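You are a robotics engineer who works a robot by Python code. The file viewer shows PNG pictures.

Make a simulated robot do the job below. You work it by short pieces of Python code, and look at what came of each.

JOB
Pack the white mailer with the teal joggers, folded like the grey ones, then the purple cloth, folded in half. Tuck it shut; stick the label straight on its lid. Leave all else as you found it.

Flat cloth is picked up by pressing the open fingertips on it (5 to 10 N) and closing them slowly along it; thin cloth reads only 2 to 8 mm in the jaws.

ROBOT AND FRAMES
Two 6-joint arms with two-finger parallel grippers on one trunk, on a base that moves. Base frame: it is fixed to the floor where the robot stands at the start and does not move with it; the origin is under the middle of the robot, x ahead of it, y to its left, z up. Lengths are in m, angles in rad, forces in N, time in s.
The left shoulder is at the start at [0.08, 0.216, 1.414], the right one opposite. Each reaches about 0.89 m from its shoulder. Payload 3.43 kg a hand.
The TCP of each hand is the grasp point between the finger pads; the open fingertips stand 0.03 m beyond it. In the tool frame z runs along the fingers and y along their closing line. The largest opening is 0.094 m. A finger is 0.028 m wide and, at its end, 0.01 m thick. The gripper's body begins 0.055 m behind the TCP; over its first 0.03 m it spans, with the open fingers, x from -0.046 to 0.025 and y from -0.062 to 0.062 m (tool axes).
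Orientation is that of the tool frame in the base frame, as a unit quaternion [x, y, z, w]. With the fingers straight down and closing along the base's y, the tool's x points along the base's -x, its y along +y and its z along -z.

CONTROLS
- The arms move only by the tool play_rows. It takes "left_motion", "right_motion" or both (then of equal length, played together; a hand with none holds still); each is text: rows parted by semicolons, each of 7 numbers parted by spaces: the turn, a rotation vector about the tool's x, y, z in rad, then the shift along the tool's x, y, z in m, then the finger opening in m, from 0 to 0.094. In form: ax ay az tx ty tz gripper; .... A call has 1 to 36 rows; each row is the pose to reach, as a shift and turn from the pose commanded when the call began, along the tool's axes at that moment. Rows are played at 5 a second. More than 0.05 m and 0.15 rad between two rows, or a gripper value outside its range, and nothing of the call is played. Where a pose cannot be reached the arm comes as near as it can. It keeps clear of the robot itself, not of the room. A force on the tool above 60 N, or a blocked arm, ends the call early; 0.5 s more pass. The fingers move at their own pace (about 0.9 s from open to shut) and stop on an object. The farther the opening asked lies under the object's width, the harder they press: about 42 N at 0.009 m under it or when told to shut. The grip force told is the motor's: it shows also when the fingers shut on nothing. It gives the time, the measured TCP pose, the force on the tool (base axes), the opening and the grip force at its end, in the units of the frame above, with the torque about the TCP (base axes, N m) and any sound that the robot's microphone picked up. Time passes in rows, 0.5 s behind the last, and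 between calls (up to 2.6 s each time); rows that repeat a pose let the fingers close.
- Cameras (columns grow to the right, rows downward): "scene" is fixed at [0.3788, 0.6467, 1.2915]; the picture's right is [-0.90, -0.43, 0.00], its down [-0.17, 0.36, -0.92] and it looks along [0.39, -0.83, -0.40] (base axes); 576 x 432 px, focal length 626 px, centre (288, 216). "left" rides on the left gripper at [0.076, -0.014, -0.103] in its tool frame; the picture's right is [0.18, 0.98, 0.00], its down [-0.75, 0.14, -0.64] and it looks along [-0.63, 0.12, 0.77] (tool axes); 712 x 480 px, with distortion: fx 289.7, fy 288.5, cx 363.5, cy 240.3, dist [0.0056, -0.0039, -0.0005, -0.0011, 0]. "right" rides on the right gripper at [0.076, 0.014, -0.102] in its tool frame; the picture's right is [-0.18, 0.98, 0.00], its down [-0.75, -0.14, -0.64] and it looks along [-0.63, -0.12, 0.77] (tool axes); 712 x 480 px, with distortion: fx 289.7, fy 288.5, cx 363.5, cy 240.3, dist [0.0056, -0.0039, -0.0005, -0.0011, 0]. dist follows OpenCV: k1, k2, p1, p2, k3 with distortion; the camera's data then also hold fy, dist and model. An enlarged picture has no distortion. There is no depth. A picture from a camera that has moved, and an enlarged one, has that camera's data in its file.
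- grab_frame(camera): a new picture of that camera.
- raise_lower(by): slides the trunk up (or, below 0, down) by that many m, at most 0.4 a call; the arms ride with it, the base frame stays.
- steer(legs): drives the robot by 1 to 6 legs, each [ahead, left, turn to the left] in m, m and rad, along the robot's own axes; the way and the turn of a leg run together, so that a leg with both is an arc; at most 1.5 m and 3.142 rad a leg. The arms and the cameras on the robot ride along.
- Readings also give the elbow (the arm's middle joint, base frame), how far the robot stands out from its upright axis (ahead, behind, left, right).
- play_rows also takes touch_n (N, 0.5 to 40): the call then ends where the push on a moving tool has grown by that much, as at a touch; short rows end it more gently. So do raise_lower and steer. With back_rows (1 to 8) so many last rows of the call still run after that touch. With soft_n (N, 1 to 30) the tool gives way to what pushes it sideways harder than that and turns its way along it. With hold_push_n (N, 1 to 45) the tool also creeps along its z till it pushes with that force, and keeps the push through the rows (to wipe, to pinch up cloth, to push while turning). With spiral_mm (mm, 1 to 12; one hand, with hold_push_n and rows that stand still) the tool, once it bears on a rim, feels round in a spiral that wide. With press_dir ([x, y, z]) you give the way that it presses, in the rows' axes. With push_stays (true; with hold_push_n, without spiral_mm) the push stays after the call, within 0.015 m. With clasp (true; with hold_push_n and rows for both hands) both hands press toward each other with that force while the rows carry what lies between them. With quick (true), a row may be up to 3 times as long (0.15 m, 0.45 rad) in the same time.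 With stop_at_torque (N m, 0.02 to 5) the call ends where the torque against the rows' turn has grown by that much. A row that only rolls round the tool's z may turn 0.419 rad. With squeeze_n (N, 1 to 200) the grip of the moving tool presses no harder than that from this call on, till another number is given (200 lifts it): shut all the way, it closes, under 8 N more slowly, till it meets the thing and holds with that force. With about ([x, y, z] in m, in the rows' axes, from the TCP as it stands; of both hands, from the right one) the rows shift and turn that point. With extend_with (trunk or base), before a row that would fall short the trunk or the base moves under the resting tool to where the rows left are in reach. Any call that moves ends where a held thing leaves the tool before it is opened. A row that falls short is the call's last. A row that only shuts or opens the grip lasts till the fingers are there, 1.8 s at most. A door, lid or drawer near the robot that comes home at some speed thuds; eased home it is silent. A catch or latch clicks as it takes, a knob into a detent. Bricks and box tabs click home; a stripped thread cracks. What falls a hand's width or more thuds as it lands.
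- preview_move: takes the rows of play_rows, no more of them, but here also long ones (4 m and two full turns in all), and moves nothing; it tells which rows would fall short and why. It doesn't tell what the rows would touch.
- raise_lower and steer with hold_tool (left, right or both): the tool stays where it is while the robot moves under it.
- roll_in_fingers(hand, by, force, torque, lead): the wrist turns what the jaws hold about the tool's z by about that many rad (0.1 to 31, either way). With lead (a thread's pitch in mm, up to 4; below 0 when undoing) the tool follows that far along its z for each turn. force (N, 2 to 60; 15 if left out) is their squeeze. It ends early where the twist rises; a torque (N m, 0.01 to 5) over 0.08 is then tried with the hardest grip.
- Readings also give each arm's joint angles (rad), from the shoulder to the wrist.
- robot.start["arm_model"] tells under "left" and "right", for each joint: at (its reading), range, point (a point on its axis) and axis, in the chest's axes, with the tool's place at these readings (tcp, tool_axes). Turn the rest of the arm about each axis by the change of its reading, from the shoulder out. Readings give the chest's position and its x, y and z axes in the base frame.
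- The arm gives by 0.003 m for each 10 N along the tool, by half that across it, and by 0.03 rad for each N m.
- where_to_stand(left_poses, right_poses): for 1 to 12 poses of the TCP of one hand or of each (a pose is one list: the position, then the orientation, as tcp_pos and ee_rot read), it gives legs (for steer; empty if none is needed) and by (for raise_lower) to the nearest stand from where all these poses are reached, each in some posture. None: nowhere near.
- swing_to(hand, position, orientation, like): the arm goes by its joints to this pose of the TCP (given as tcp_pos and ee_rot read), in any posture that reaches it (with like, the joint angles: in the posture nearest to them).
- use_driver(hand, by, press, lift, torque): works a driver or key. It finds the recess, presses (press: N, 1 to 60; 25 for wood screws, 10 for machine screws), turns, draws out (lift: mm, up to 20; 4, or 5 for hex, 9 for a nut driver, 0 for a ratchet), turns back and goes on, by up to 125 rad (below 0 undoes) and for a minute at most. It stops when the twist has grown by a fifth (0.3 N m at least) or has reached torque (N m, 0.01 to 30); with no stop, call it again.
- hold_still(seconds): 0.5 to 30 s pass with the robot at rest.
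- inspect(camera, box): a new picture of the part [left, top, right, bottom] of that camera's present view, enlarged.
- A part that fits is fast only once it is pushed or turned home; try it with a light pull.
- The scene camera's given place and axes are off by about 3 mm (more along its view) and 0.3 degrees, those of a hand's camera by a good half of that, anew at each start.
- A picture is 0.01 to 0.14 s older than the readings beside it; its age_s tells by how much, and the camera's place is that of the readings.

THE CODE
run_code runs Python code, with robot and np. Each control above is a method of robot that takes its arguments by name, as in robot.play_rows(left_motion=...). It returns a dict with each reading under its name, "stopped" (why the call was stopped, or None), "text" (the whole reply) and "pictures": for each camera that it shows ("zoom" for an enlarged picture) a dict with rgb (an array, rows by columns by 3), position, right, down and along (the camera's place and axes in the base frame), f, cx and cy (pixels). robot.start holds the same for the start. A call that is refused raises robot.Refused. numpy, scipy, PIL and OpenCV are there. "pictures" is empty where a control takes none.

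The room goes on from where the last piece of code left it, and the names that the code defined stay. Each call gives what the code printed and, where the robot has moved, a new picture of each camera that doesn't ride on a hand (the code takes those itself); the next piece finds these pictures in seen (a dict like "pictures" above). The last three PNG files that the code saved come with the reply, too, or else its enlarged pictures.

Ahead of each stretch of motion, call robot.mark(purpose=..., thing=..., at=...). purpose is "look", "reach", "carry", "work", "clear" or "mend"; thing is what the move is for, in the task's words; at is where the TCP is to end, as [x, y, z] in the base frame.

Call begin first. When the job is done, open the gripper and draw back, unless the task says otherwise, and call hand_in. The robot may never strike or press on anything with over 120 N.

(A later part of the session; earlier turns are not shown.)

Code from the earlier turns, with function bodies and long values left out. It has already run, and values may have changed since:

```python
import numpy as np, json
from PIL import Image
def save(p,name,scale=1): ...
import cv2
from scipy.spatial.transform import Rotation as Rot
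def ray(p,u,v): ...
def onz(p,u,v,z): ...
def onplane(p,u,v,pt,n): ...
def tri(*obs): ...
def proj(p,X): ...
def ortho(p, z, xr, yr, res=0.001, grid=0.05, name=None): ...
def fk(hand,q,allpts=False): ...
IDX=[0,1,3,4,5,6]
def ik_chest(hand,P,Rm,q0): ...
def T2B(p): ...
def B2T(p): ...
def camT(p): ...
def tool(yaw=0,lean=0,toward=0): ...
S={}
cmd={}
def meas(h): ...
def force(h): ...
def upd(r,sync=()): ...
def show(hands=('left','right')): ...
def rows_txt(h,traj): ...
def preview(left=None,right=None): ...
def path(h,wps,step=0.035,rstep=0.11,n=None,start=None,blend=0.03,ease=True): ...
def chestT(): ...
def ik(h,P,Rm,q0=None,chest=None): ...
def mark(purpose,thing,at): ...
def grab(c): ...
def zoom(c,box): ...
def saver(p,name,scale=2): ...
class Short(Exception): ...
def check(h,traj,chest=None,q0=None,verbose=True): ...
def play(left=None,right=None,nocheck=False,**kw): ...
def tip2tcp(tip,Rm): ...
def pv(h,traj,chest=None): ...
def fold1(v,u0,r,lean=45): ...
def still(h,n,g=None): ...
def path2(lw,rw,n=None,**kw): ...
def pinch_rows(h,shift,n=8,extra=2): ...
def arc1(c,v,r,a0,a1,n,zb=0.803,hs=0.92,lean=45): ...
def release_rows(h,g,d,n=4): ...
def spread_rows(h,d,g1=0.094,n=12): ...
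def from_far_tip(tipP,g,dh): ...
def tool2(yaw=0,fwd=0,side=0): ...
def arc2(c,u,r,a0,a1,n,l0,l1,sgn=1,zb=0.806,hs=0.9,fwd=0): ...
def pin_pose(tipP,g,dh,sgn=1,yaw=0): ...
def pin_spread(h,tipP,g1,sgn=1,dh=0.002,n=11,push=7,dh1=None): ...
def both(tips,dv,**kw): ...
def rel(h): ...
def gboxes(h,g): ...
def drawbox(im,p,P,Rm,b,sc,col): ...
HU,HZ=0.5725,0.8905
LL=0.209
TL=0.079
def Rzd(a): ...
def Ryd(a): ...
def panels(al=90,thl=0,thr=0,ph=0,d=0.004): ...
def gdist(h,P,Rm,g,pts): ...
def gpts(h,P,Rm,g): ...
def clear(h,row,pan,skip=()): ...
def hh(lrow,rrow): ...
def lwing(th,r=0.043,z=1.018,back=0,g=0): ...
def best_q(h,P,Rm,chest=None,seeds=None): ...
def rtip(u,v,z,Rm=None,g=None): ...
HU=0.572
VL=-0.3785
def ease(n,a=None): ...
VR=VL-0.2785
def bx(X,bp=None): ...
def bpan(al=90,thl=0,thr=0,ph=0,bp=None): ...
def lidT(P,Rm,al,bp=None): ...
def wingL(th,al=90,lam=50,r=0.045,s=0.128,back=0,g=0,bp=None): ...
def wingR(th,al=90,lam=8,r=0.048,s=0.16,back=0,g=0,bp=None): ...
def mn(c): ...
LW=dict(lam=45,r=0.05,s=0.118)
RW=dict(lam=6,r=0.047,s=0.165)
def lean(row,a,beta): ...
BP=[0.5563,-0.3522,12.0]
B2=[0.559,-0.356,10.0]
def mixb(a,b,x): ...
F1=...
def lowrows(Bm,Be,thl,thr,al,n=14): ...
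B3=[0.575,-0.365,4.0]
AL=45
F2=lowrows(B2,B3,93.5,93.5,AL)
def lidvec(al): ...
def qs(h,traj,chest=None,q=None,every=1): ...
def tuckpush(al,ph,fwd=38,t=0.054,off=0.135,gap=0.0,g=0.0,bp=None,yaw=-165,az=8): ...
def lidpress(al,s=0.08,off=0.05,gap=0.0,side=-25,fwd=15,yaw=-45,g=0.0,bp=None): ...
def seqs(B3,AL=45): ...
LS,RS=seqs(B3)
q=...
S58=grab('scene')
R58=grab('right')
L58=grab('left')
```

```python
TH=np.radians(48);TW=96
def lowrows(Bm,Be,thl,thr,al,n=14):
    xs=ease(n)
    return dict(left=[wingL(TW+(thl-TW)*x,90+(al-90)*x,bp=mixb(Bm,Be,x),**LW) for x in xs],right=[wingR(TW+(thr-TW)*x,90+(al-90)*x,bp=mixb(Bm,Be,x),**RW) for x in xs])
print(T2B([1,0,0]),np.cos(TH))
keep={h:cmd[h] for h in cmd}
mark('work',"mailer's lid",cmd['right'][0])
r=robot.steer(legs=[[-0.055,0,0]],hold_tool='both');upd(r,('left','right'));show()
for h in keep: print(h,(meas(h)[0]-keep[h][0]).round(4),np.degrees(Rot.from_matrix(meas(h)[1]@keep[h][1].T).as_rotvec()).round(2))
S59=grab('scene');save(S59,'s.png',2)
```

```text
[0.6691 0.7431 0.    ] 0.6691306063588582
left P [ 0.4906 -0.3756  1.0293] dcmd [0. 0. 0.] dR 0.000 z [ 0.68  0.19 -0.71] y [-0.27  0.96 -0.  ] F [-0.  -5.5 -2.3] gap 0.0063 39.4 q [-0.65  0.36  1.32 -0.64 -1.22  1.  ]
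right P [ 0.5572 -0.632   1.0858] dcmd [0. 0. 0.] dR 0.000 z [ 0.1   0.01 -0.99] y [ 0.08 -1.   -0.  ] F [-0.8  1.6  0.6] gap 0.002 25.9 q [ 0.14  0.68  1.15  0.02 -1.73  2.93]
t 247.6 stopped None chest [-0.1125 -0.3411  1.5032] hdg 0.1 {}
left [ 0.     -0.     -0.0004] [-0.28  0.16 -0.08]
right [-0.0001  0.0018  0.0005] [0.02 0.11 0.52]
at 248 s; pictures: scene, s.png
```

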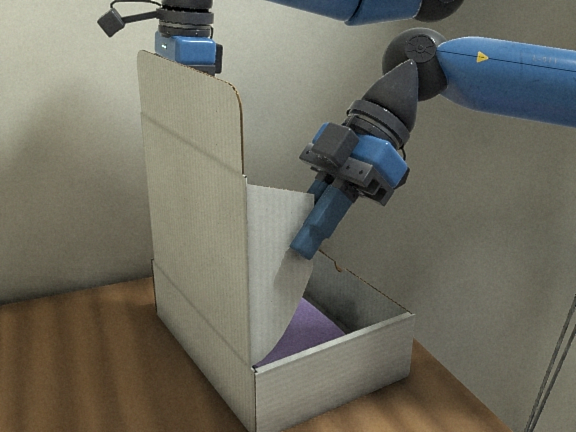

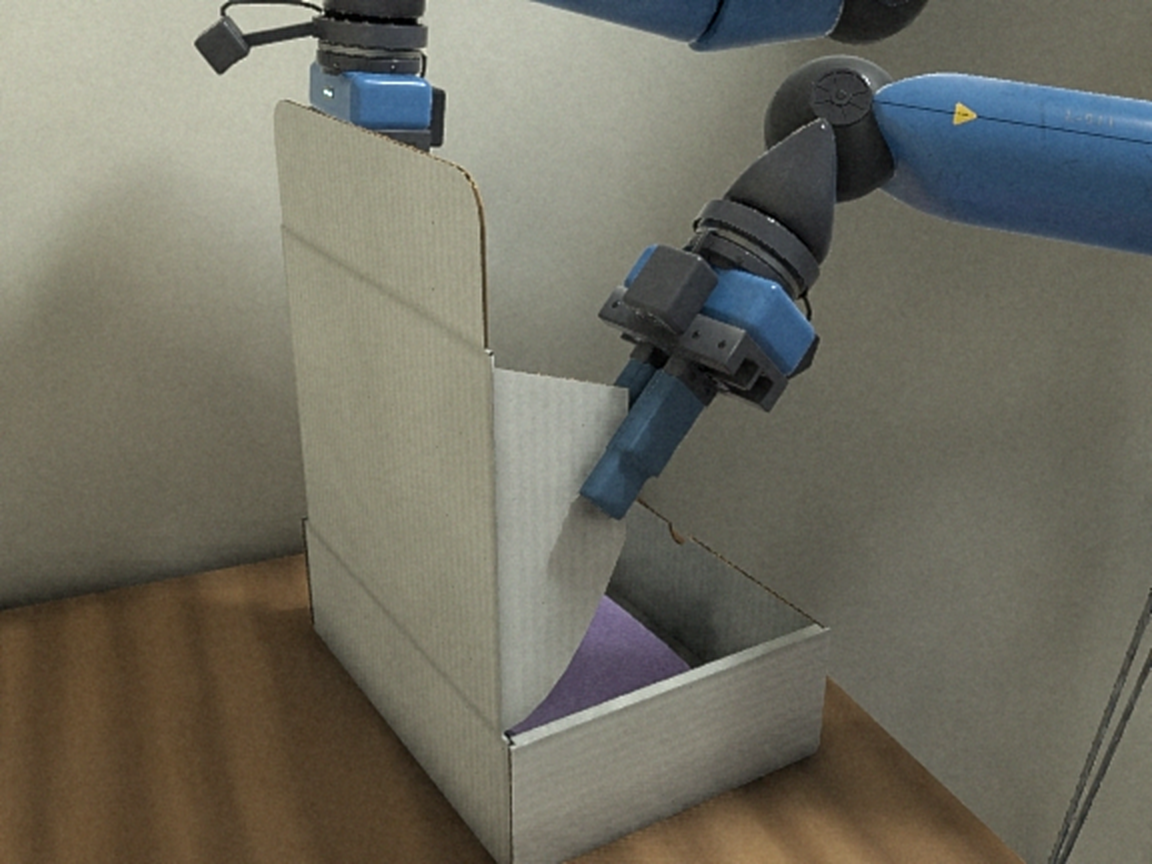

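```python
F2=lowrows(B2,B3,94.5,93.5,45,n=15)
txt=robot.preview_move(left_motion=rows_txt('left',F2['left']),right_motion=rows_txt('right',F2['right']))['text'];print(txt)
if 'short' not in txt:
    mark('work',"mailer's lid",F2['right'][-1][0]);r=play(**F2)
    S60=grab('scene');R60=grab('right');L60=grab('left');save(S60,'s.png',2);save(R60,'r.png',1.5);save(L60,'l.png',1.5)
```

```text
every row is in reach
>> ["left joints allow a turn about the tool's z of: [5.411, -0.524]", "right joints allow a turn about the tool's z of: [0.349, -5.585]"]
left P [ 0.4261 -0.3816  0.9388] dcmd [-0.001  -0.0007  0.0001] dR 0.016 z [0.99 0.11 0.  ] y [-0.11  0.99 -0.05] F [-2.8 -3.  -5. ] gap 0.0063 39.2 q [-0.83  0.39  0.43 -2.04 -1.12  2.48]
right P [ 0.4215 -0.6521  0.9938] dcmd [ 0.0001 -0.0003  0.0009] dR 0.008 z [ 0.77  0.05 -0.63] y [ 0.03 -1.   -0.04] F [2.8 1.4 2.5] gap 0.002 25.7 q [ 0.35 -0.12  1.75  0.43 -0.84  2.63]
t 251.0 stopped None chest [-0.1135 -0.3409  1.5032] hdg 0.2 {}
at 251 s; pictures: scene, s.png, r.png, l.png
```

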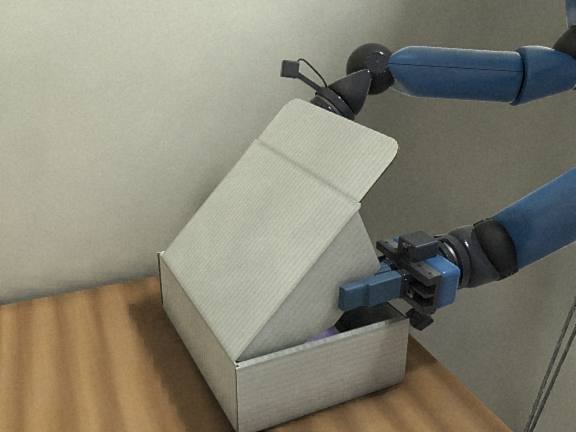

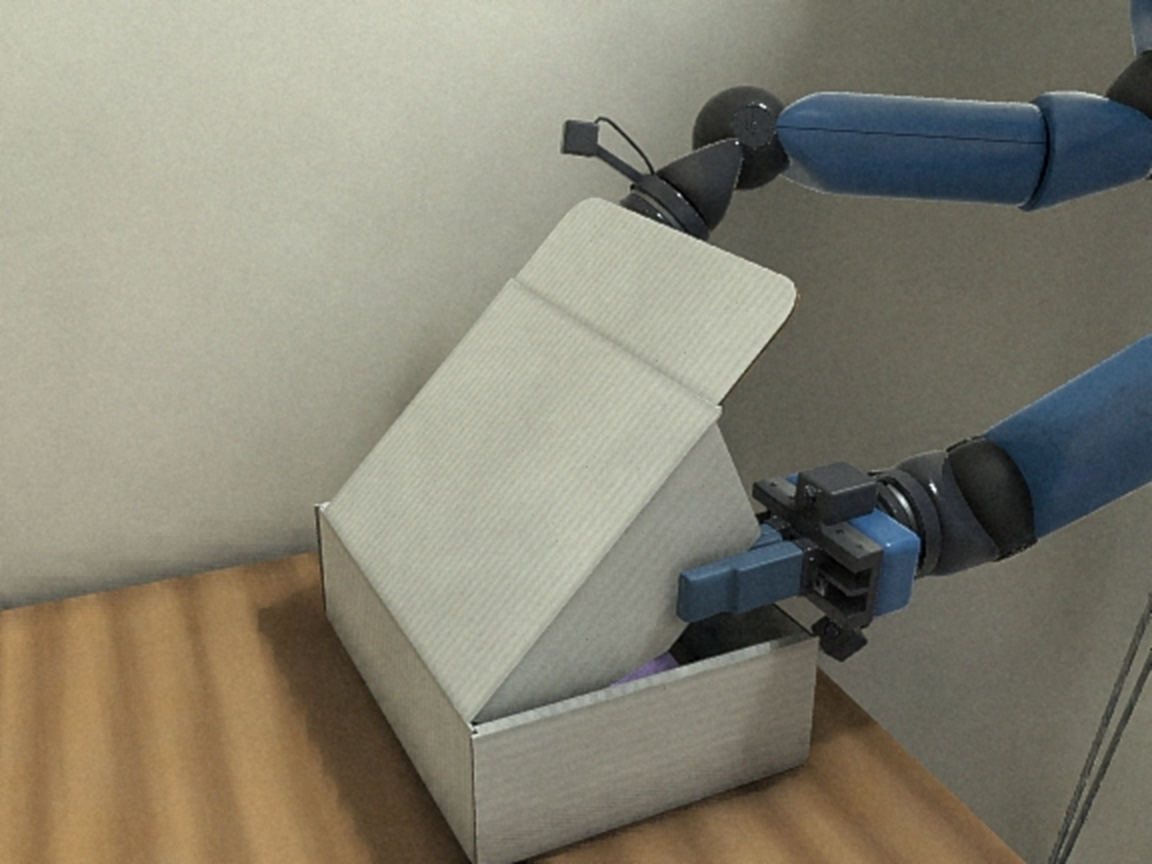

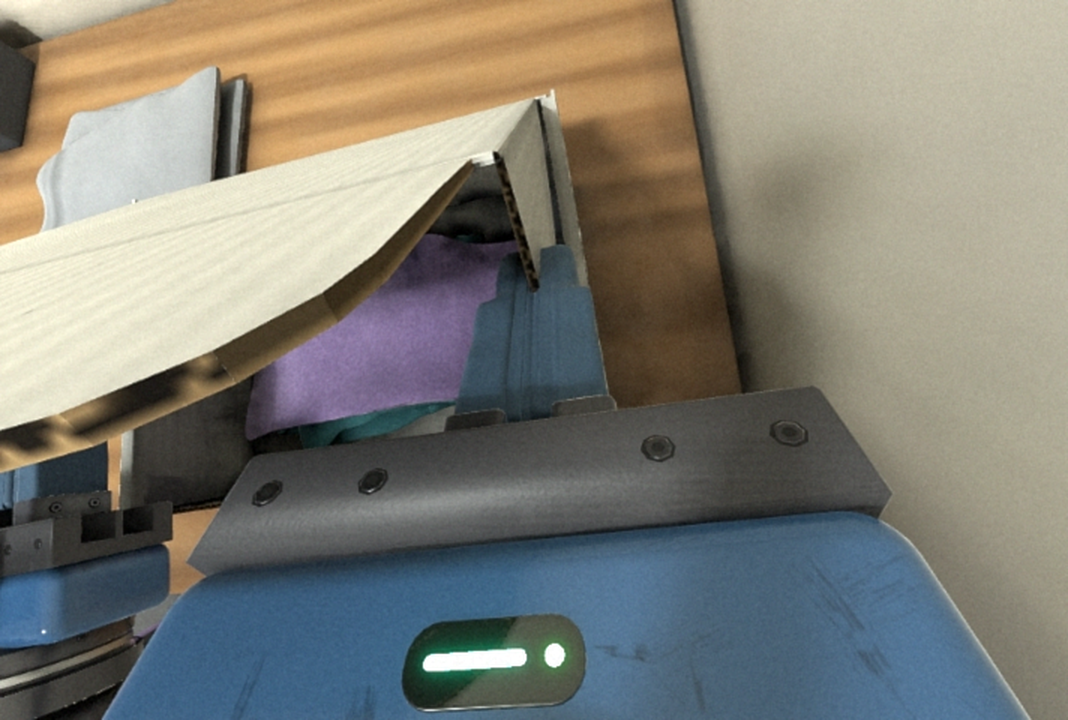

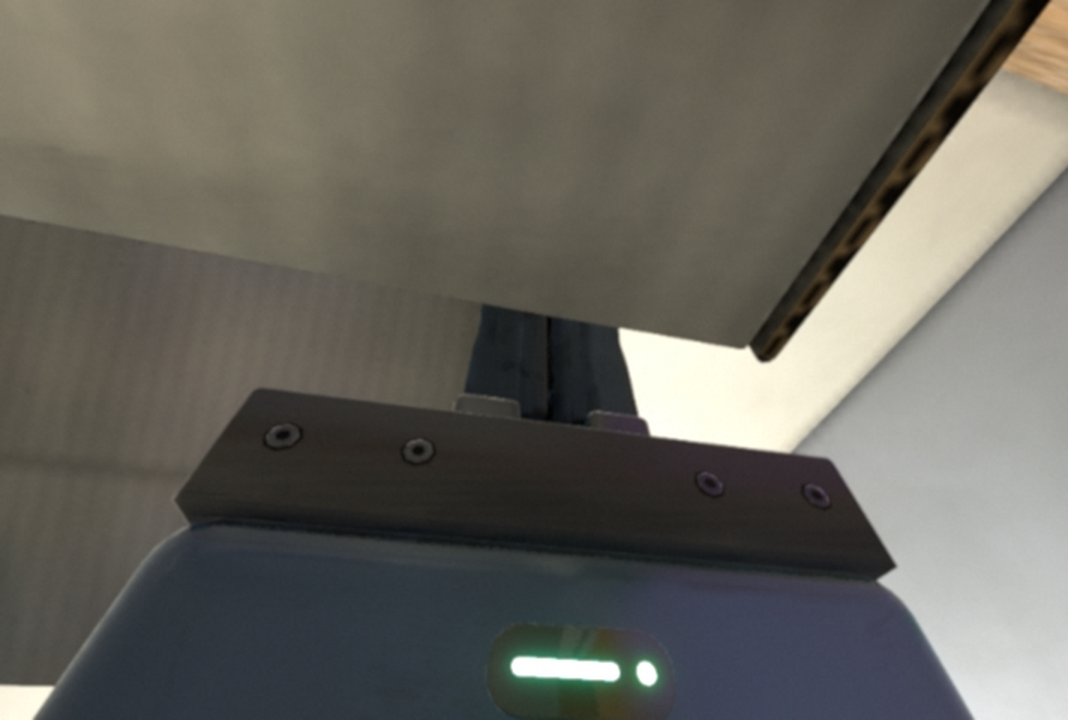

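```python
BP=list(B3)
def outline(al,thl,thr,ph,bp=None):
    e,n=lidvec(al);H=np.array([HU,0,HZ]);V=np.array([0,1.,0]);f=np.radians(ph);t=np.cos(f)*e+np.sin(f)*n
    Ls=[[H+VL*V,H+VL*V+LL*e,H+VR*V+LL*e,H+VR*V,H+VL*V]]
    C=H+LL*e;Ls.append([C+(VL-0.003)*V,C+(VL-0.003)*V+TL*t,C+(VR+0.003)*V+TL*t,C+(VR+0.003)*V])
    for v0,sg,th in((VL,1,thl),(VR,-1,thr)):
        a=np.radians(th);w=sg*np.cos(a)*V+np.sin(a)*n
        Ls.append([H+v0*V+s*e+r*w for s,r in((0.203,0),(0.175,0.078),(0.088,0.078),(0.055,0.059),(0.0225,0.037),(0.0026,0.01))])
    Ls.append([np.array([u,v,0.889]) for u,v in((0.574,-0.369),(0.358,-0.369),(0.358,-0.667),(0.574,-0.667),(0.574,-0.369))])
    Ls.append([np.array([u,v,z]) for u,v,z in((0.358,-0.369,0.889),(0.358,-0.369,0.8),(0.574,-0.369,0.8),(0.574,-0.667,0.8))])
    return [bx(np.array(l),bp) for l in Ls]
def over(p,name,sc,*a,**k):
    im=cv2.resize(p['rgb'],None,fx=sc,fy=sc,interpolation=cv2.INTER_CUBIC).copy()
    for l in outline(*a,**k):
        pts=np.concatenate([np.linspace(a_,b_,12) for a_,b_ in zip(l,l[1:])]);ok=((pts-p['position'])@np.array(p['along']))>0.01
        uv=(proj(p,pts)+0.5)*sc-0.5
        for i in range(len(pts)-1):
            if ok[i] and ok[i+1] and np.abs(uv[i:i+2]).max()<5000: cv2.line(im,tuple(uv[i].round().astype(int)),tuple(uv[i+1].round().astype(int)),(255,0,0),1,cv2.LINE_AA)
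    Image.fromarray(im).save(name)
from PIL import Image
over(S60,'o.png',2,45,94.5,93.5,0)
r0=wingR(93.5,AL,g=0.02,**RW);r1=wingR(93.5,AL,g=0.02,back=0.048,**RW)
r2=(r1[0]+[0,-0.032,0.008],r1[1],0.004);r4=tuckpush(AL,0,gap=0.02);r3=(r1[0]+[0.015,-0.028,0.088],r4[1],0.0)
t=[r0,r0]+path('right',[r1,r2,r3,r4,tuckpush(AL,0,gap=0.004)],start=r0,step=0.025,blend=0.012)
pan=bpan(45,94.5,90,0)
for r_ in t: c=clear('right',r_,pan);print(r_[0].round(3),mn(c),c['wall'])
print(robot.preview_move(right_motion=rows_txt('right',t))['text'])
for p_ in range(0,121,10):
    r_=tuckpush(AL,p_);c=clear('right',r_,bpan(45,94.5,90,p_));print(p_,r_[0].round(3),c['tuck'],c['lid'],hh((*cmd['left'],0.0063),r_),clear('left',(*cmd['left'],0.0063),{'t':bpan(45,94.5,90,p_)['tuck']})['t'])
```

```text
[ 0.421 -0.652  0.993] (0.006, 'wr', 'f+tip') 0.048
[ 0.421 -0.652  0.993] (0.006, 'wr', 'f+tip') 0.048
[ 0.415 -0.652  0.998] (0.006, 'wr', 'f+tip') 0.048
[ 0.398 -0.653  1.012] (0.011, 'wr', 'f+tip') 0.047
[ 0.385 -0.662  1.025] (0.025, 'wr', 'f-tip') 0.038
[ 0.385 -0.682  1.032] (0.032, 'wr', 'f-tip') 0.018
[ 0.387 -0.685  1.048] (0.026, 'tuck', 'f-') 0.012
[ 0.391 -0.684  1.065] (0.015, 'tuck', 'f-') 0.009
[ 0.394 -0.684  1.083] (0.01, 'tuck', 'f-') 0.007
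[ 0.397 -0.683  1.1  ] (0.013, 'tuck', 'f-') 0.006
[ 0.4   -0.673  1.112] (0.008, 'tuck', 'f-') 0.015
[ 0.401 -0.648  1.114] (0.001, 'tuck', 'f-tip') 0.039
[ 0.402 -0.624  1.116] (0.004, 'tuck', 'f-') 0.064
[ 0.403 -0.6    1.117] (0.007, 'tuck', 'f-') 0.088
[ 0.404 -0.575  1.119] (0.01, 'tuck', 'f-') 0.113
[ 0.405 -0.551  1.121] (0.014, 'tuck', 'f-') 0.137
[ 0.407 -0.527  1.123] (0.017, 'tuck', 'f-') 0.161
[ 0.402 -0.512  1.119] (0.011, 'tuck', 'f-') 0.175
[ 0.396 -0.513  1.113] (0.004, 'tuck', 'f-tip') 0.175
every row is in reach
0 [ 0.393 -0.513  1.11 ] (0.0, 'f-') (0.054, 'f+tip') 0.134 (0.08, 'motor')
10 [ 0.387 -0.514  1.103] (0.001, 'f-tip') (0.052, 'f+tip') 0.127 (0.078, 'motor')
20 [ 0.381 -0.514  1.095] (0.001, 'f-tip') (0.049, 'f+tip') 0.12 (0.073, 'motor')
30 [ 0.378 -0.514  1.086] (0.001, 'f-tip') (0.045, 'f+tip') 0.113 (0.066, 'motor')
40 [ 0.375 -0.514  1.077] (0.001, 'f-tip') (0.04, 'f+tip') 0.105 (0.057, 'motor')
50 [ 0.374 -0.514  1.067] (0.001, 'f-tip') (0.036, 'f+tip') 0.098 (0.045, 'motor')
60 [ 0.374 -0.514  1.057] (0.001, 'f-tip') (0.032, 'f+tip') 0.091 (0.031, 'motor')
70 [ 0.375 -0.514  1.046] (0.001, 'f-tip') (0.032, 'f+tip') 0.084 (0.018, 'motor')
80 [ 0.375 -0.514  1.034] (0.001, 'f+tip') (0.035, 'f+tip') 0.077 (0.006, 'motor')
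90 [ 0.376 -0.514  1.023] (0.001, 'f+tip') (0.041, 'f+tip') 0.072 (0.006, 'motor')
100 [ 0.378 -0.514  1.014] (0.001, 'f+tip') (0.043, 'f+') 0.068 (0.014, 'rail')
110 [ 0.384 -0.514  1.007] (0.001, 'f+tip') (0.041, 'f+') 0.067 (0.012, 'f-')
120 [ 0.392 -0.513  1.002] (0.0, 'f+tip') (0.038, 'f+') 0.067 (0.007, 'f-')
at 251 s; pictures: scene, o.png
```

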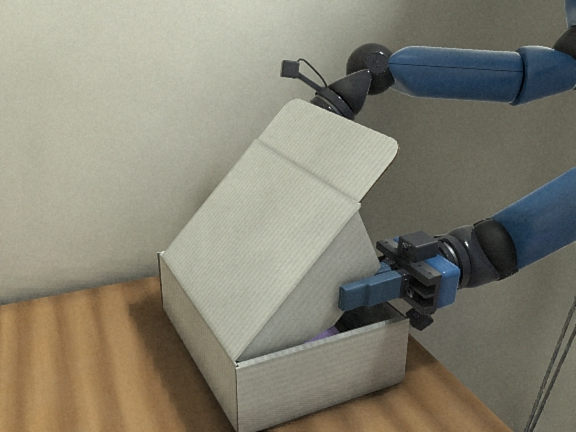

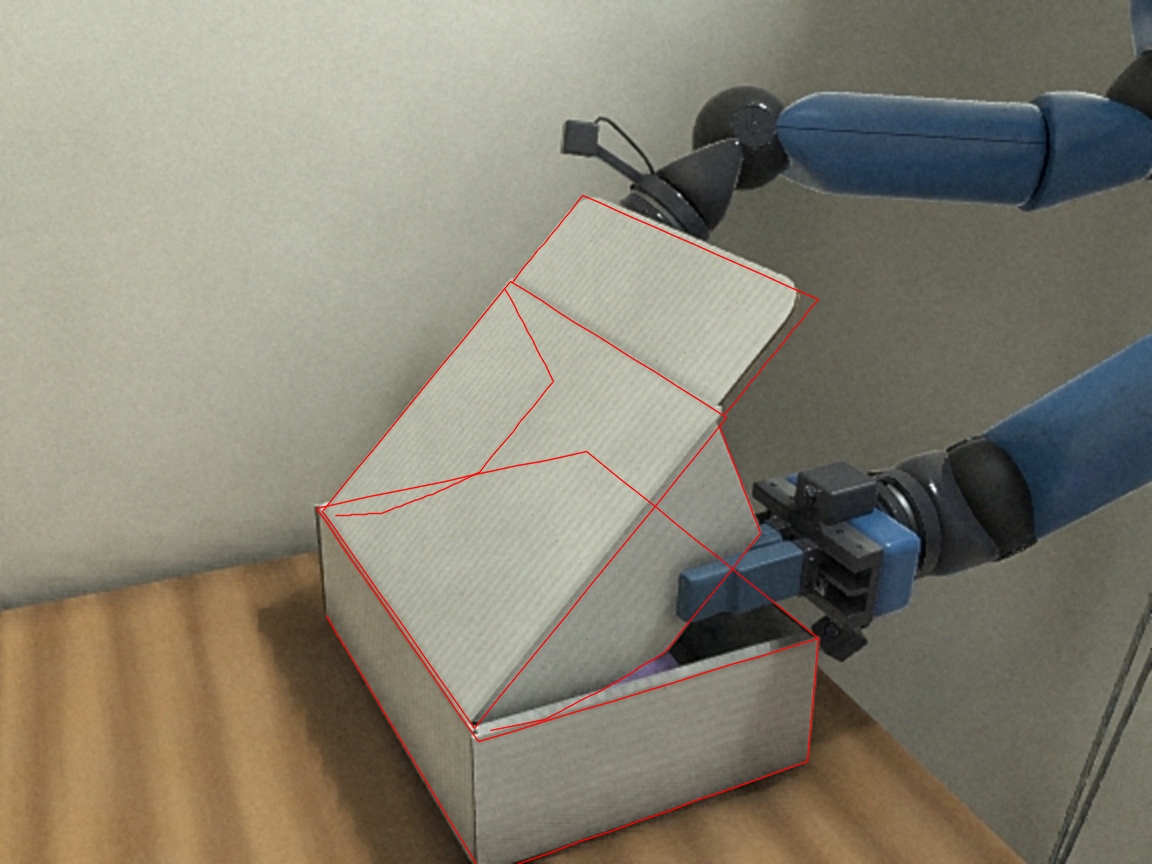

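```python
r0=wingR(93.5,AL,g=0.018,**RW);r1=wingR(93.5,AL,g=0.018,back=0.046,**RW)
r2=(r1[0]+[-0.004,-0.027,0.012],tool2(-174,47,0),0.0);r4=tuckpush(AL,0,gap=0.02)
r3=(np.array([0.405,-0.679,1.128]),tool2(-170,40,0),0.0)
t=[r0,r0]+path('right',[r1,r2,r3,r4,tuckpush(AL,0,gap=0.006)],start=r0,step=0.025,blend=0.012)
for r_ in t: c=clear('right',r_,pan);print(r_[0].round(3),round(r_[2],3),mn(c),c['wall'])
check('right',t);print(robot.preview_move(right_motion=rows_txt('right',t))['text'])
```

```text
[ 0.421 -0.652  0.993] 0.018 (0.005, 'wr', 'f+tip') 0.048
[ 0.421 -0.652  0.993] 0.018 (0.005, 'wr', 'f+tip') 0.048
[ 0.415 -0.652  0.998] 0.018 (0.005, 'wr', 'f+tip') 0.048
[ 0.398 -0.653  1.012] 0.018 (0.01, 'wr', 'f+tip') 0.047
[ 0.385 -0.662  1.025] 0.013 (0.025, 'wr', 'f-tip') 0.039
[ 0.383 -0.679  1.036] 0.0 (0.034, 'tuck', 'f-') 0.024
[ 0.388 -0.681  1.059] 0.0 (0.017, 'tuck', 'f-') 0.021
[ 0.394 -0.68   1.082] 0.0 (0.009, 'tuck', 'f-') 0.022
[ 0.4   -0.679  1.106] 0.0 (0.011, 'tuck', 'f-') 0.022
[ 0.405 -0.674  1.126] 0.0 (0.017, 'tuck', 'f-') 0.027
[ 0.405 -0.652  1.127] 0.0 (0.016, 'tuck', 'f-tip') 0.047
[ 0.406 -0.627  1.127] 0.0 (0.016, 'tuck', 'f-tip') 0.07
[ 0.406 -0.603  1.126] 0.0 (0.017, 'tuck', 'f-tip') 0.093
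[ 0.406 -0.578  1.126] 0.0 (0.018, 'tuck', 'f-tip') 0.116
[ 0.407 -0.553  1.125] 0.0 (0.018, 'tuck', 'f-') 0.138
[ 0.407 -0.529  1.125] 0.0 (0.019, 'tuck', 'f-') 0.16
[ 0.403 -0.513  1.12 ] 0.0 (0.013, 'tuck', 'f-') 0.175
[ 0.397 -0.513  1.114] 0.0 (0.005, 'tuck', 'f-tip') 0.175
right n 18 err 0.0000 margins [1.43 0.96 0.39 2.43 0.51 0.25] maxdq 0.11 elbow [-0.06 -0.57  1.14] [ 0.01 -0.54  1.14]
every row is in reach
at 251 s; pictures: scene
```

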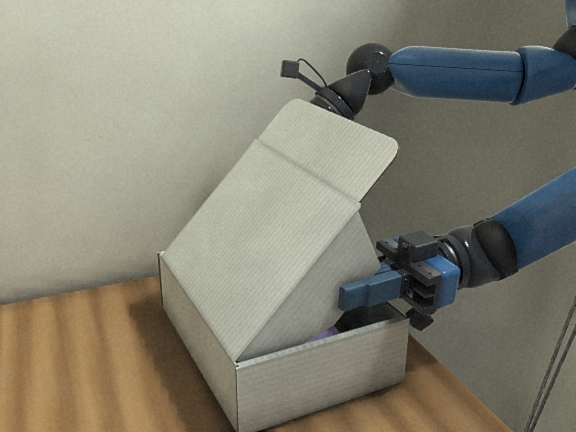

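```python
mark('reach',"mailer's tuck flap",t[-1][0]);r=play(right=t)
S61=grab('scene');R61=grab('right');over(S61,'o.png',2,45,94.5,90,0);save(R61,'r.png',1.5)
```

```text
>> ["right joints allow a turn about the tool's z of: [0.175, -5.76]"]
right P [ 0.3968 -0.5128  1.1142] dcmd [-0.0005 -0.     -0.0001] dR 0.001 z [ 0.6   0.13 -0.79] y [ 0.4  -0.9   0.16] F [ 3.3 -1.9  3. ] gap 0.0 23.2 q [-0.05 -0.05  2.18  0.09 -1.47  2.75]
t 255.9 stopped None chest [-0.1137 -0.3411  1.5032] hdg 0.1 {}
at 256 s; pictures: scene, o.png, r.png
```

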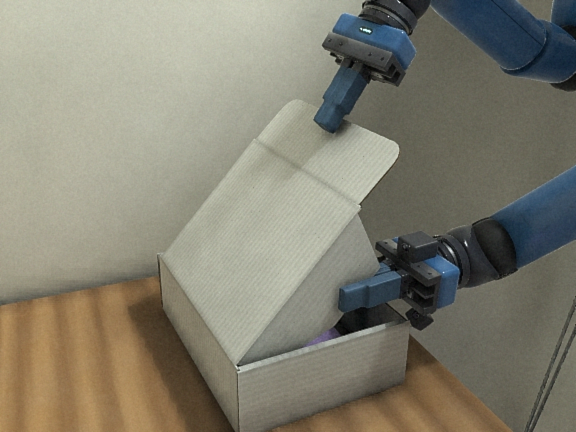

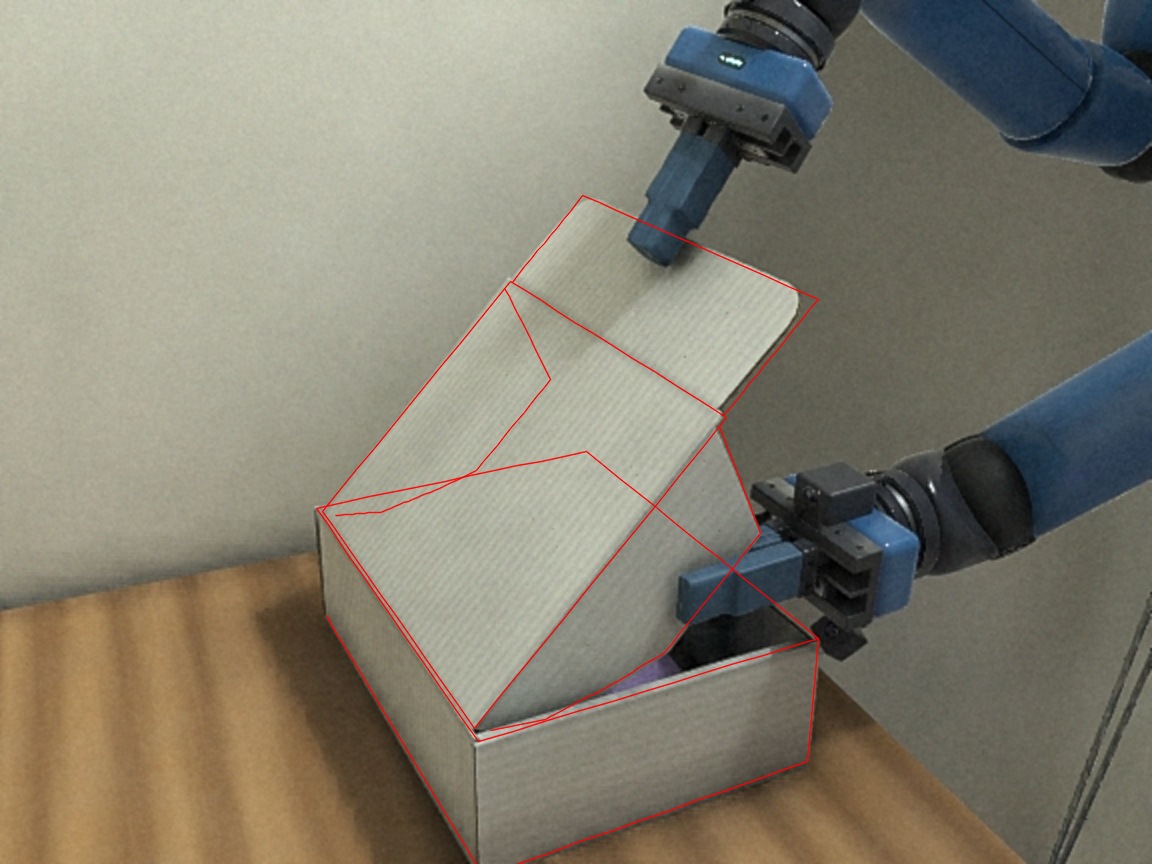

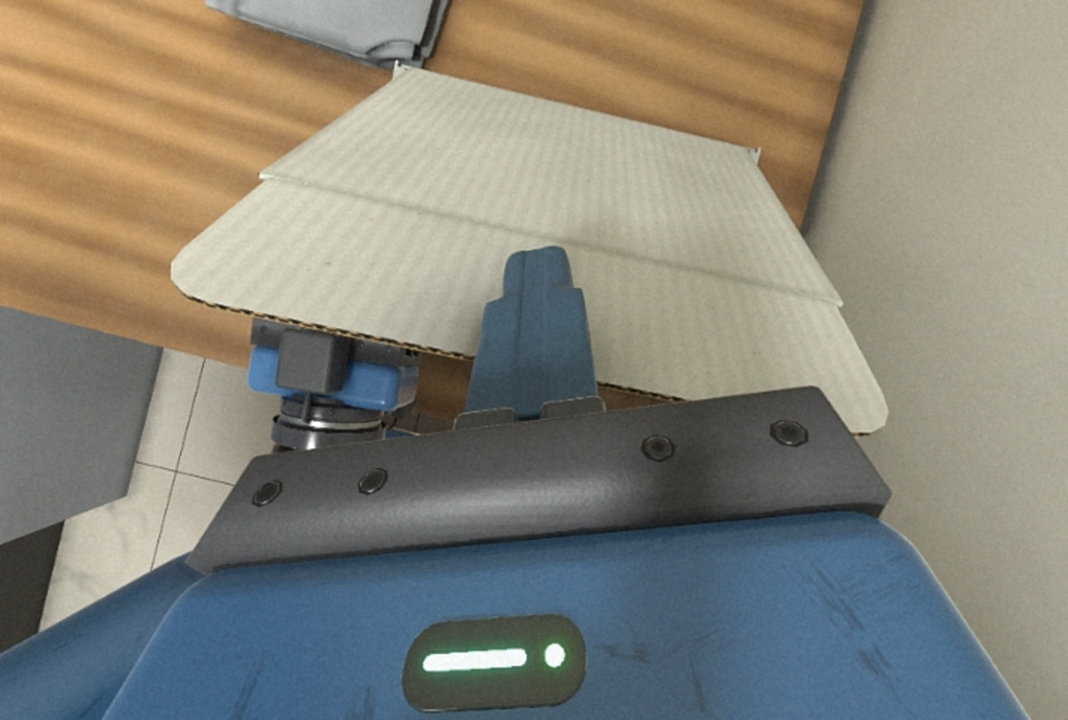

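```python
f0={h:force(h).copy() for h in cmd}
t=[tuckpush(AL,70*x) for x in ease(9)];t+=[t[-1]]*2
mark('work',"mailer's tuck flap",t[-1][0]);r=play(right=t)
print({h:(force(h)-f0[h]).round(1) for h in cmd})
S62=grab('scene');R62=grab('right');over(S62,'o.png',2,45,94.5,90,70);save(R62,'r.png',1.5)
```

```text
>> ['left_mean force: [-0.25, -4.49, -6.74]', 'right_mean force: [0.11, 2.09, 6.84]', "right joints allow a turn about the tool's z of: [0.175, -5.585]"]
right P [ 0.3747 -0.5144  1.0471] dcmd [-0.0003 -0.0001  0.0011] dR 0.005 z [ 0.61  0.13 -0.79] y [ 0.4  -0.9   0.16] F [1.4 1.6 6.7] gap 0.0 23.4 q [-0.05 -0.18  2.08  0.1  -1.24  2.73]
t 258.1 stopped None chest [-0.114  -0.3408  1.5032] hdg 0.2 {}
{'left': array([-1.5, -1.1, -0.9]), 'right': array([-1.9,  3.4,  3.7])}
at 258 s; pictures: scene, o.png, r.png
```

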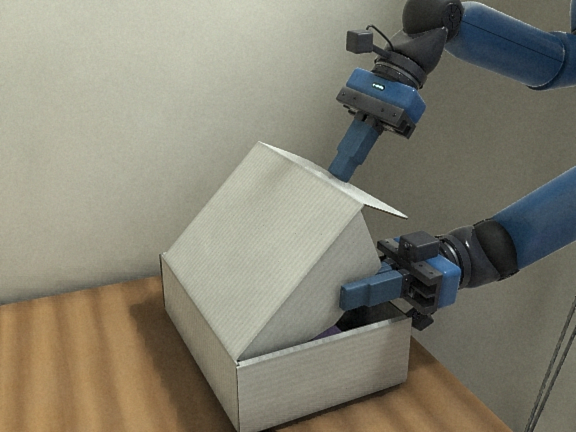

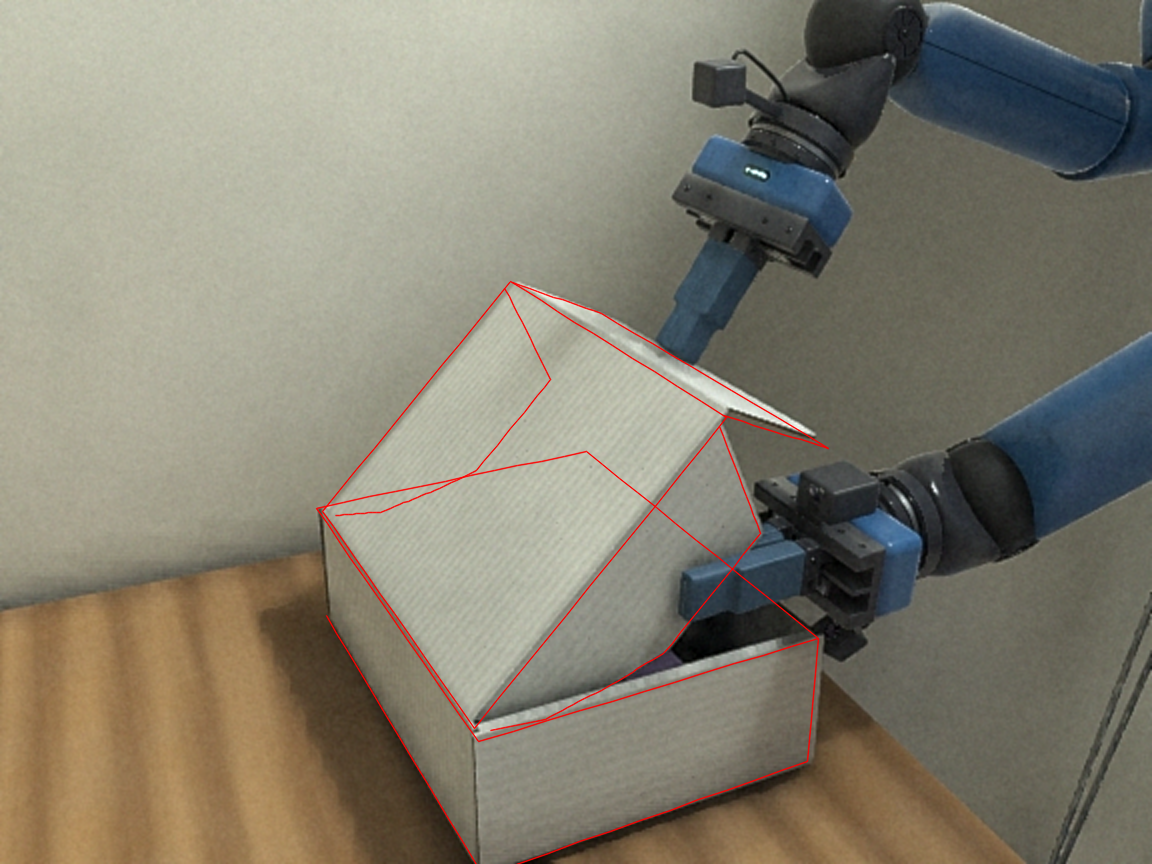

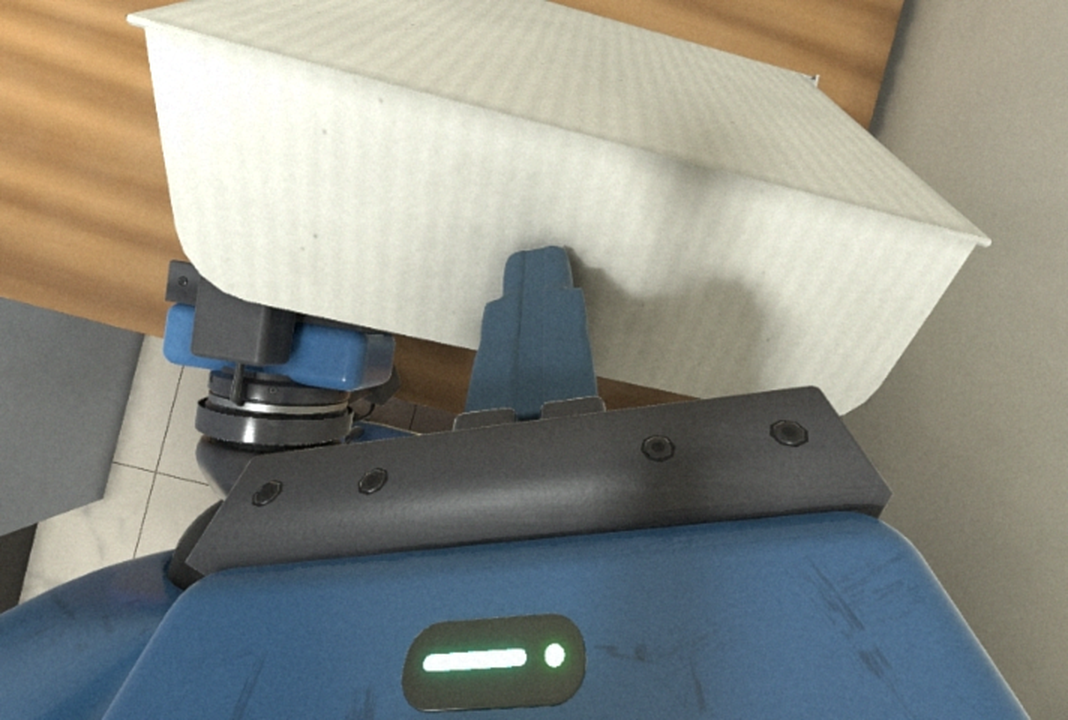

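```python
t=[tuckpush(AL,70+43*x) for x in ease(7)];t+=[t[-1]]*2
mark('work',"mailer's tuck flap",t[-1][0]);r=play(right=t)
print({h:(force(h)-f0[h]).round(1) for h in cmd})
S63=grab('scene');R63=grab('right');L63=grab('left');over(S63,'o.png',2,45,94.5,90,113);over(R63,'r.png',1.5,45,94.5,90,113);save(L63,'l.png',1.5)
```

```text
>> ['left_mean force: [0.6, -2.12, -5.05]', 'right_mean force: [-1.77, -1.89, 5.28]', "right joints allow a turn about the tool's z of: [0.175, -5.585]"]
right P [ 0.3854 -0.5138  1.0061] dcmd [-0.0011 -0.0003  0.0007] dR 0.005 z [ 0.61  0.13 -0.79] y [ 0.4  -0.9   0.16] F [-2.5 -0.   4.7] gap 0.0 22.8 q [-0.05 -0.17  1.94  0.1  -1.12  2.71]
t 260.0 stopped None chest [-0.1139 -0.3408  1.5032] hdg 0.2 {}
{'left': array([ 1.4, -0.2,  0.7]), 'right': array([-5.9,  1.9,  1.7])}
at 260 s; pictures: scene, o.png, r.png, l.png
```

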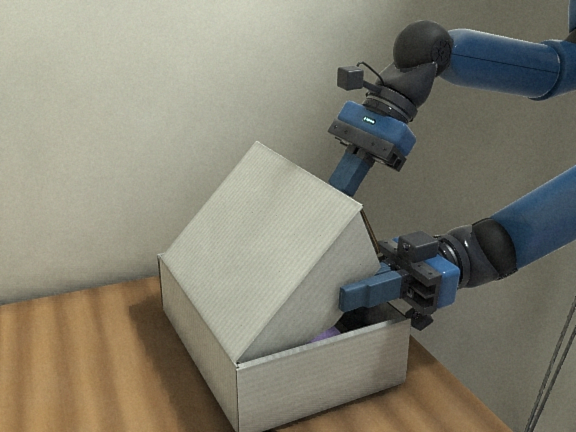

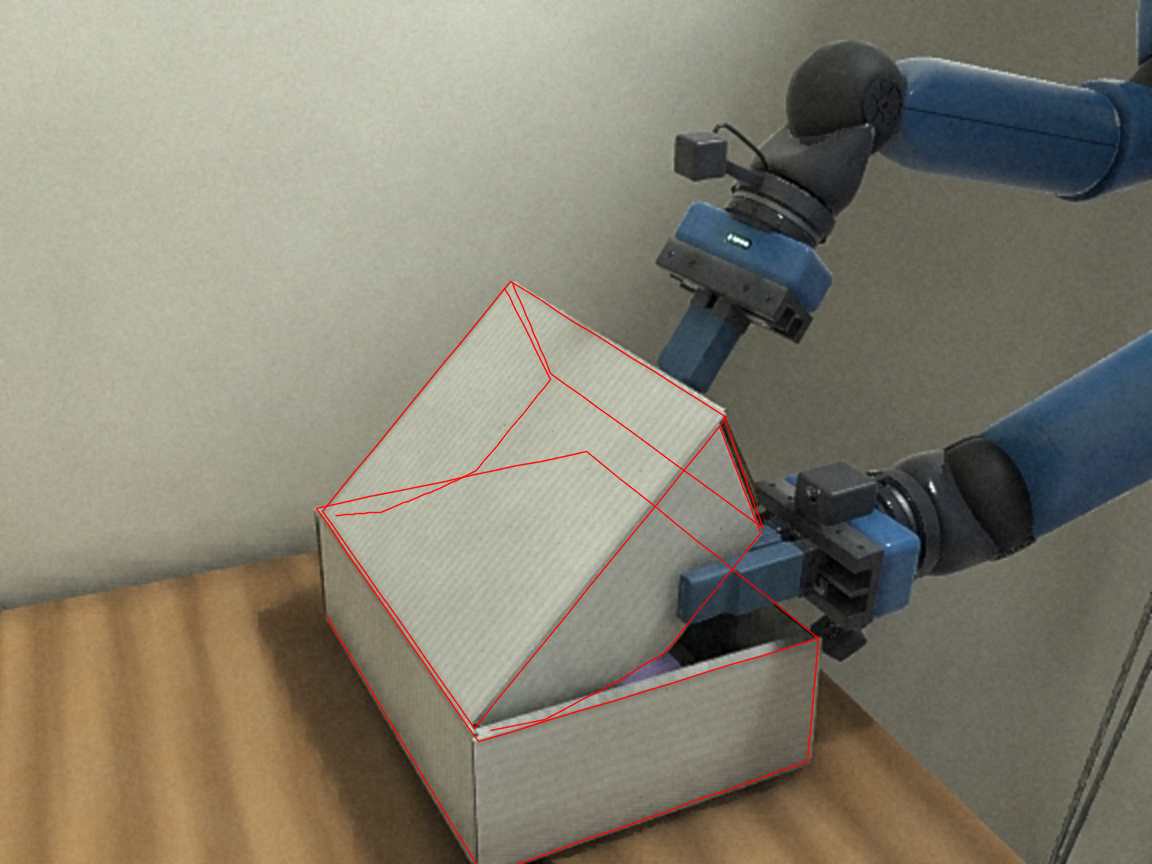

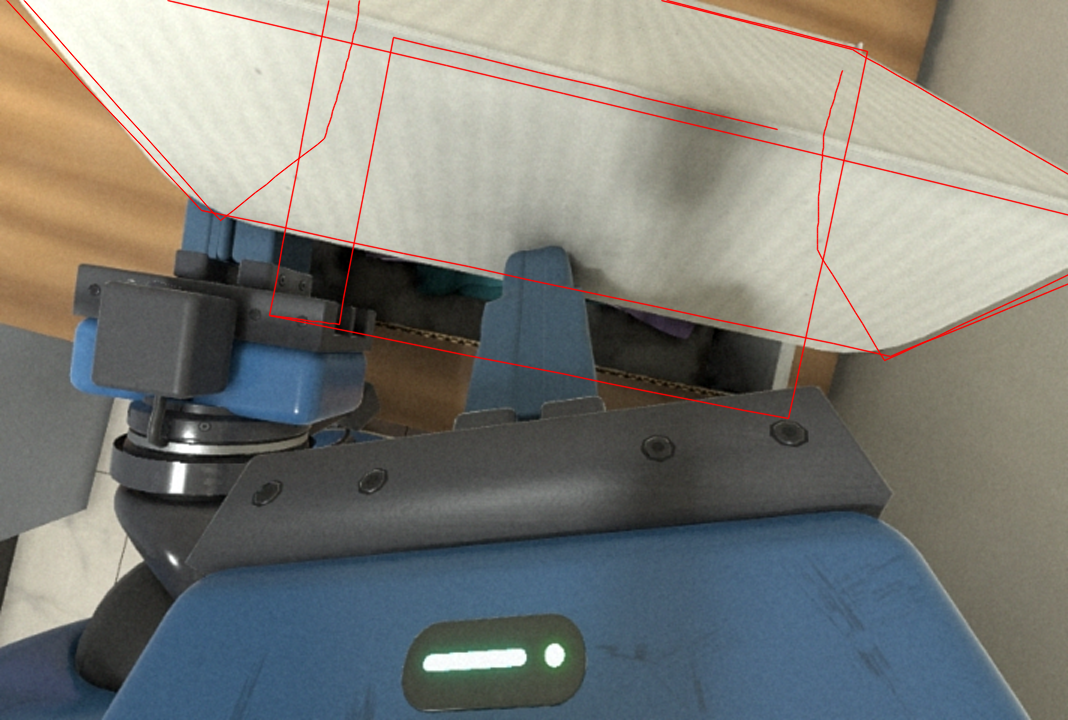

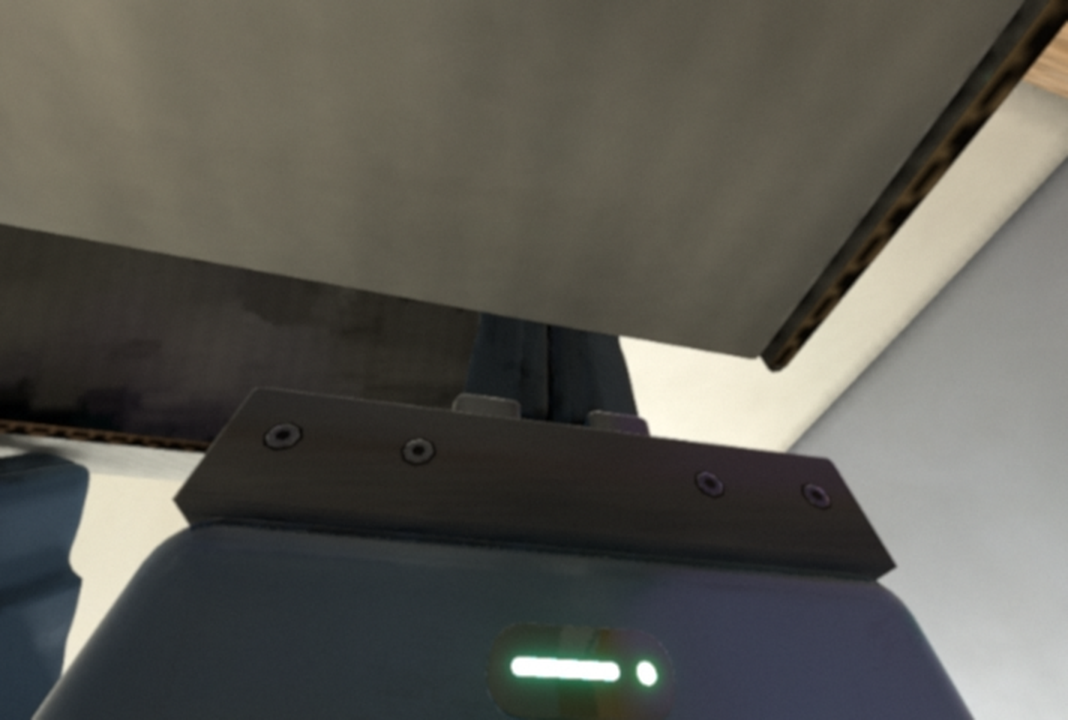

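```python
l0=wingL(94.5,AL,g=0.022,**LW);l1=wingL(94.5,AL,g=0.022,back=0.06,**LW)
l2=(l1[0]+[0.0,0.08,0.008],Rzd(7)@tool2(0,76,0),0.006);l2b=(np.array([0.44,-0.295,0.975]),tool2(-12,36,-8),0.0);l3=lidpress(AL,gap=0.022)
tl=[l0,l0]+path('left',[l1,l2,l2b,(l3[0]+[0,0.05,0.003],l3[1],0),l3],start=l0,step=0.028,rstep=0.125,blend=0.012)
pa=bpan(45,90,90,80);pb=bpan(45,90,90,60);rr=tuckpush(AL,80)
for r_ in tl: print(r_[0].round(3),mn(clear('left',r_,pa)),clear('left',r_,{'t':pb['tuck']})['t'],'table',round(gpts('left',*r_)[:,2].min()-0.8,3),hh(r_,rr))
check('left',tl);print(robot.preview_move(left_motion=rows_txt('left',tl))['text'])
for a_ in(45,35,25,18,10,0):
    l=lidpress(a_);rr_=tuckpush(max(a_,16),108);print(a_,l[0].round(3),clear('left',l,bpan(a_,90,90,108)),hh(l,rr_),clear('right',rr_,bpan(max(a_,16),90,90,108))['rim'])
```

```text
[ 0.427 -0.381  0.939] (0.005, 'wl', 'f+') (0.031, 'motor') table 0.033 0.077
[ 0.427 -0.381  0.939] (0.005, 'wl', 'f+') (0.031, 'motor') table 0.033 0.077
[ 0.418 -0.382  0.939] (0.005, 'wl', 'f+') (0.031, 'motor') table 0.033 0.077
[ 0.394 -0.385  0.939] (0.005, 'wl', 'f+tip') (0.036, 'motor') table 0.033 0.081
[ 0.371 -0.385  0.939] (0.008, 'wl', 'f+tip') (0.052, 'motor') table 0.034 0.091
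[ 0.368 -0.362  0.942] (0.002, 'wl', 'f-tip') (0.046, 'motor') table 0.044 0.103
[ 0.368 -0.335  0.944] (0.028, 'wl', 'f-') (0.046, 'motor') table 0.055 0.114
[ 0.369 -0.311  0.947] (0.04, 'tuck', 'rail') (0.047, 'rail') table 0.067 0.127
[ 0.379 -0.306  0.951] (0.032, 'tuck', 'rail') (0.039, 'rail') table 0.084 0.127
[ 0.39  -0.304  0.956] (0.027, 'tuck', 'rail') (0.031, 'rail') table 0.101 0.125
[ 0.401 -0.302  0.96 ] (0.028, 'tuck', 'rail') (0.029, 'rail') table 0.12 0.122
[ 0.412 -0.3    0.964] (0.03, 'tuck', 'rail') (0.031, 'rail') table 0.134 0.122
[ 0.424 -0.298  0.969] (0.033, 'tuck', 'rail') (0.033, 'rail') table 0.137 0.127
[ 0.435 -0.296  0.973] (0.035, 'tuck', 'rail') (0.035, 'rail') table 0.141 0.135
[ 0.451 -0.302  0.978] (0.028, 'lid', 'rail') (0.03, 'rail') table 0.145 0.14
[ 0.472 -0.315  0.982] (0.019, 'lid', 'rail') (0.023, 'rail') table 0.15 0.144
[ 0.493 -0.328  0.987] (0.019, 'lid', 'rail') (0.025, 'rail') table 0.154 0.144
[ 0.515 -0.341  0.992] (0.016, 'lid', 'f-tip') (0.031, 'rail') table 0.159 0.147
[ 0.535 -0.354  0.997] (0.02, 'lid', 'f-tip') (0.045, 'rail') table 0.163 0.153
[ 0.544 -0.376  0.998] (0.024, 'lid', 'f-tip') (0.049, 'rail') table 0.164 0.143
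[ 0.544 -0.4    0.996] (0.022, 'lid', 'f-tip') (0.044, 'cam') table 0.162 0.123
[ 0.544 -0.409  0.996] (0.021, 'lid', 'f-tip') (0.037, 'cam') table 0.162 0.117
left n 22 err 0.0000 margins [0.91 1.04 0.35 0.83 0.83 0.5 ] maxdq 0.33 elbow [-0.04 -0.26  1.14] [ 0.2  -0.12  1.24]
every row is in reach
45 [ 0.528 -0.41   0.98 ] {'lid': (0.001, 'f-tip'), 'tuck': (0.026, 'cam'), 'wl': (0.021, 'cam'), 'wr': (0.21, 'f-tip'), 'rim': (0.07, 'f+tip'), 'wall': 0.32} 0.104 (0.087, 'f-tip')
35 [ 0.518 -0.411  0.97 ] {'lid': (-0.0, 'f-tip'), 'tuck': (0.036, 'cam'), 'wl': (0.032, 'cam'), 'wr': (0.209, 'f-tip'), 'rim': (0.062, 'f+tip'), 'wall': 0.319} 0.113 (0.053, 'f-tip')
25 [ 0.51  -0.413  0.958] {'lid': (0.0, 'f-tip'), 'tuck': (0.048, 'cam'), 'wl': (0.034, 'f+'), 'wr': (0.208, 'f-tip'), 'rim': (0.054, 'f+tip'), 'wall': 0.318} 0.109 (0.02, 'f-tip')
18 [ 0.505 -0.414  0.949] {'lid': (0.001, 'f-tip'), 'tuck': (0.057, 'cam'), 'wl': (0.034, 'f+'), 'wr': (0.207, 'f-tip'), 'rim': (0.049, 'f+tip'), 'wall': 0.317} 0.104 (0.001, 'f+tip')
10 [ 0.501 -0.415  0.938] {'lid': (0.001, 'f+tip'), 'tuck': (0.068, 'cam'), 'wl': (0.034, 'f+'), 'wr': (0.206, 'f-tip'), 'rim': (0.044, 'f+'), 'wall': 0.315} 0.101 (-0.004, 'f+tip')
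0 [ 0.497 -0.417  0.925] {'lid': (0.001, 'f+tip'), 'tuck': (0.085, 'cam'), 'wl': (0.035, 'f+'), 'wr': (0.205, 'f-tip'), 'rim': (0.036, 'f+'), 'wall': 0.314} 0.1 (-0.004, 'f+tip')
at 260 s; pictures: scene
```

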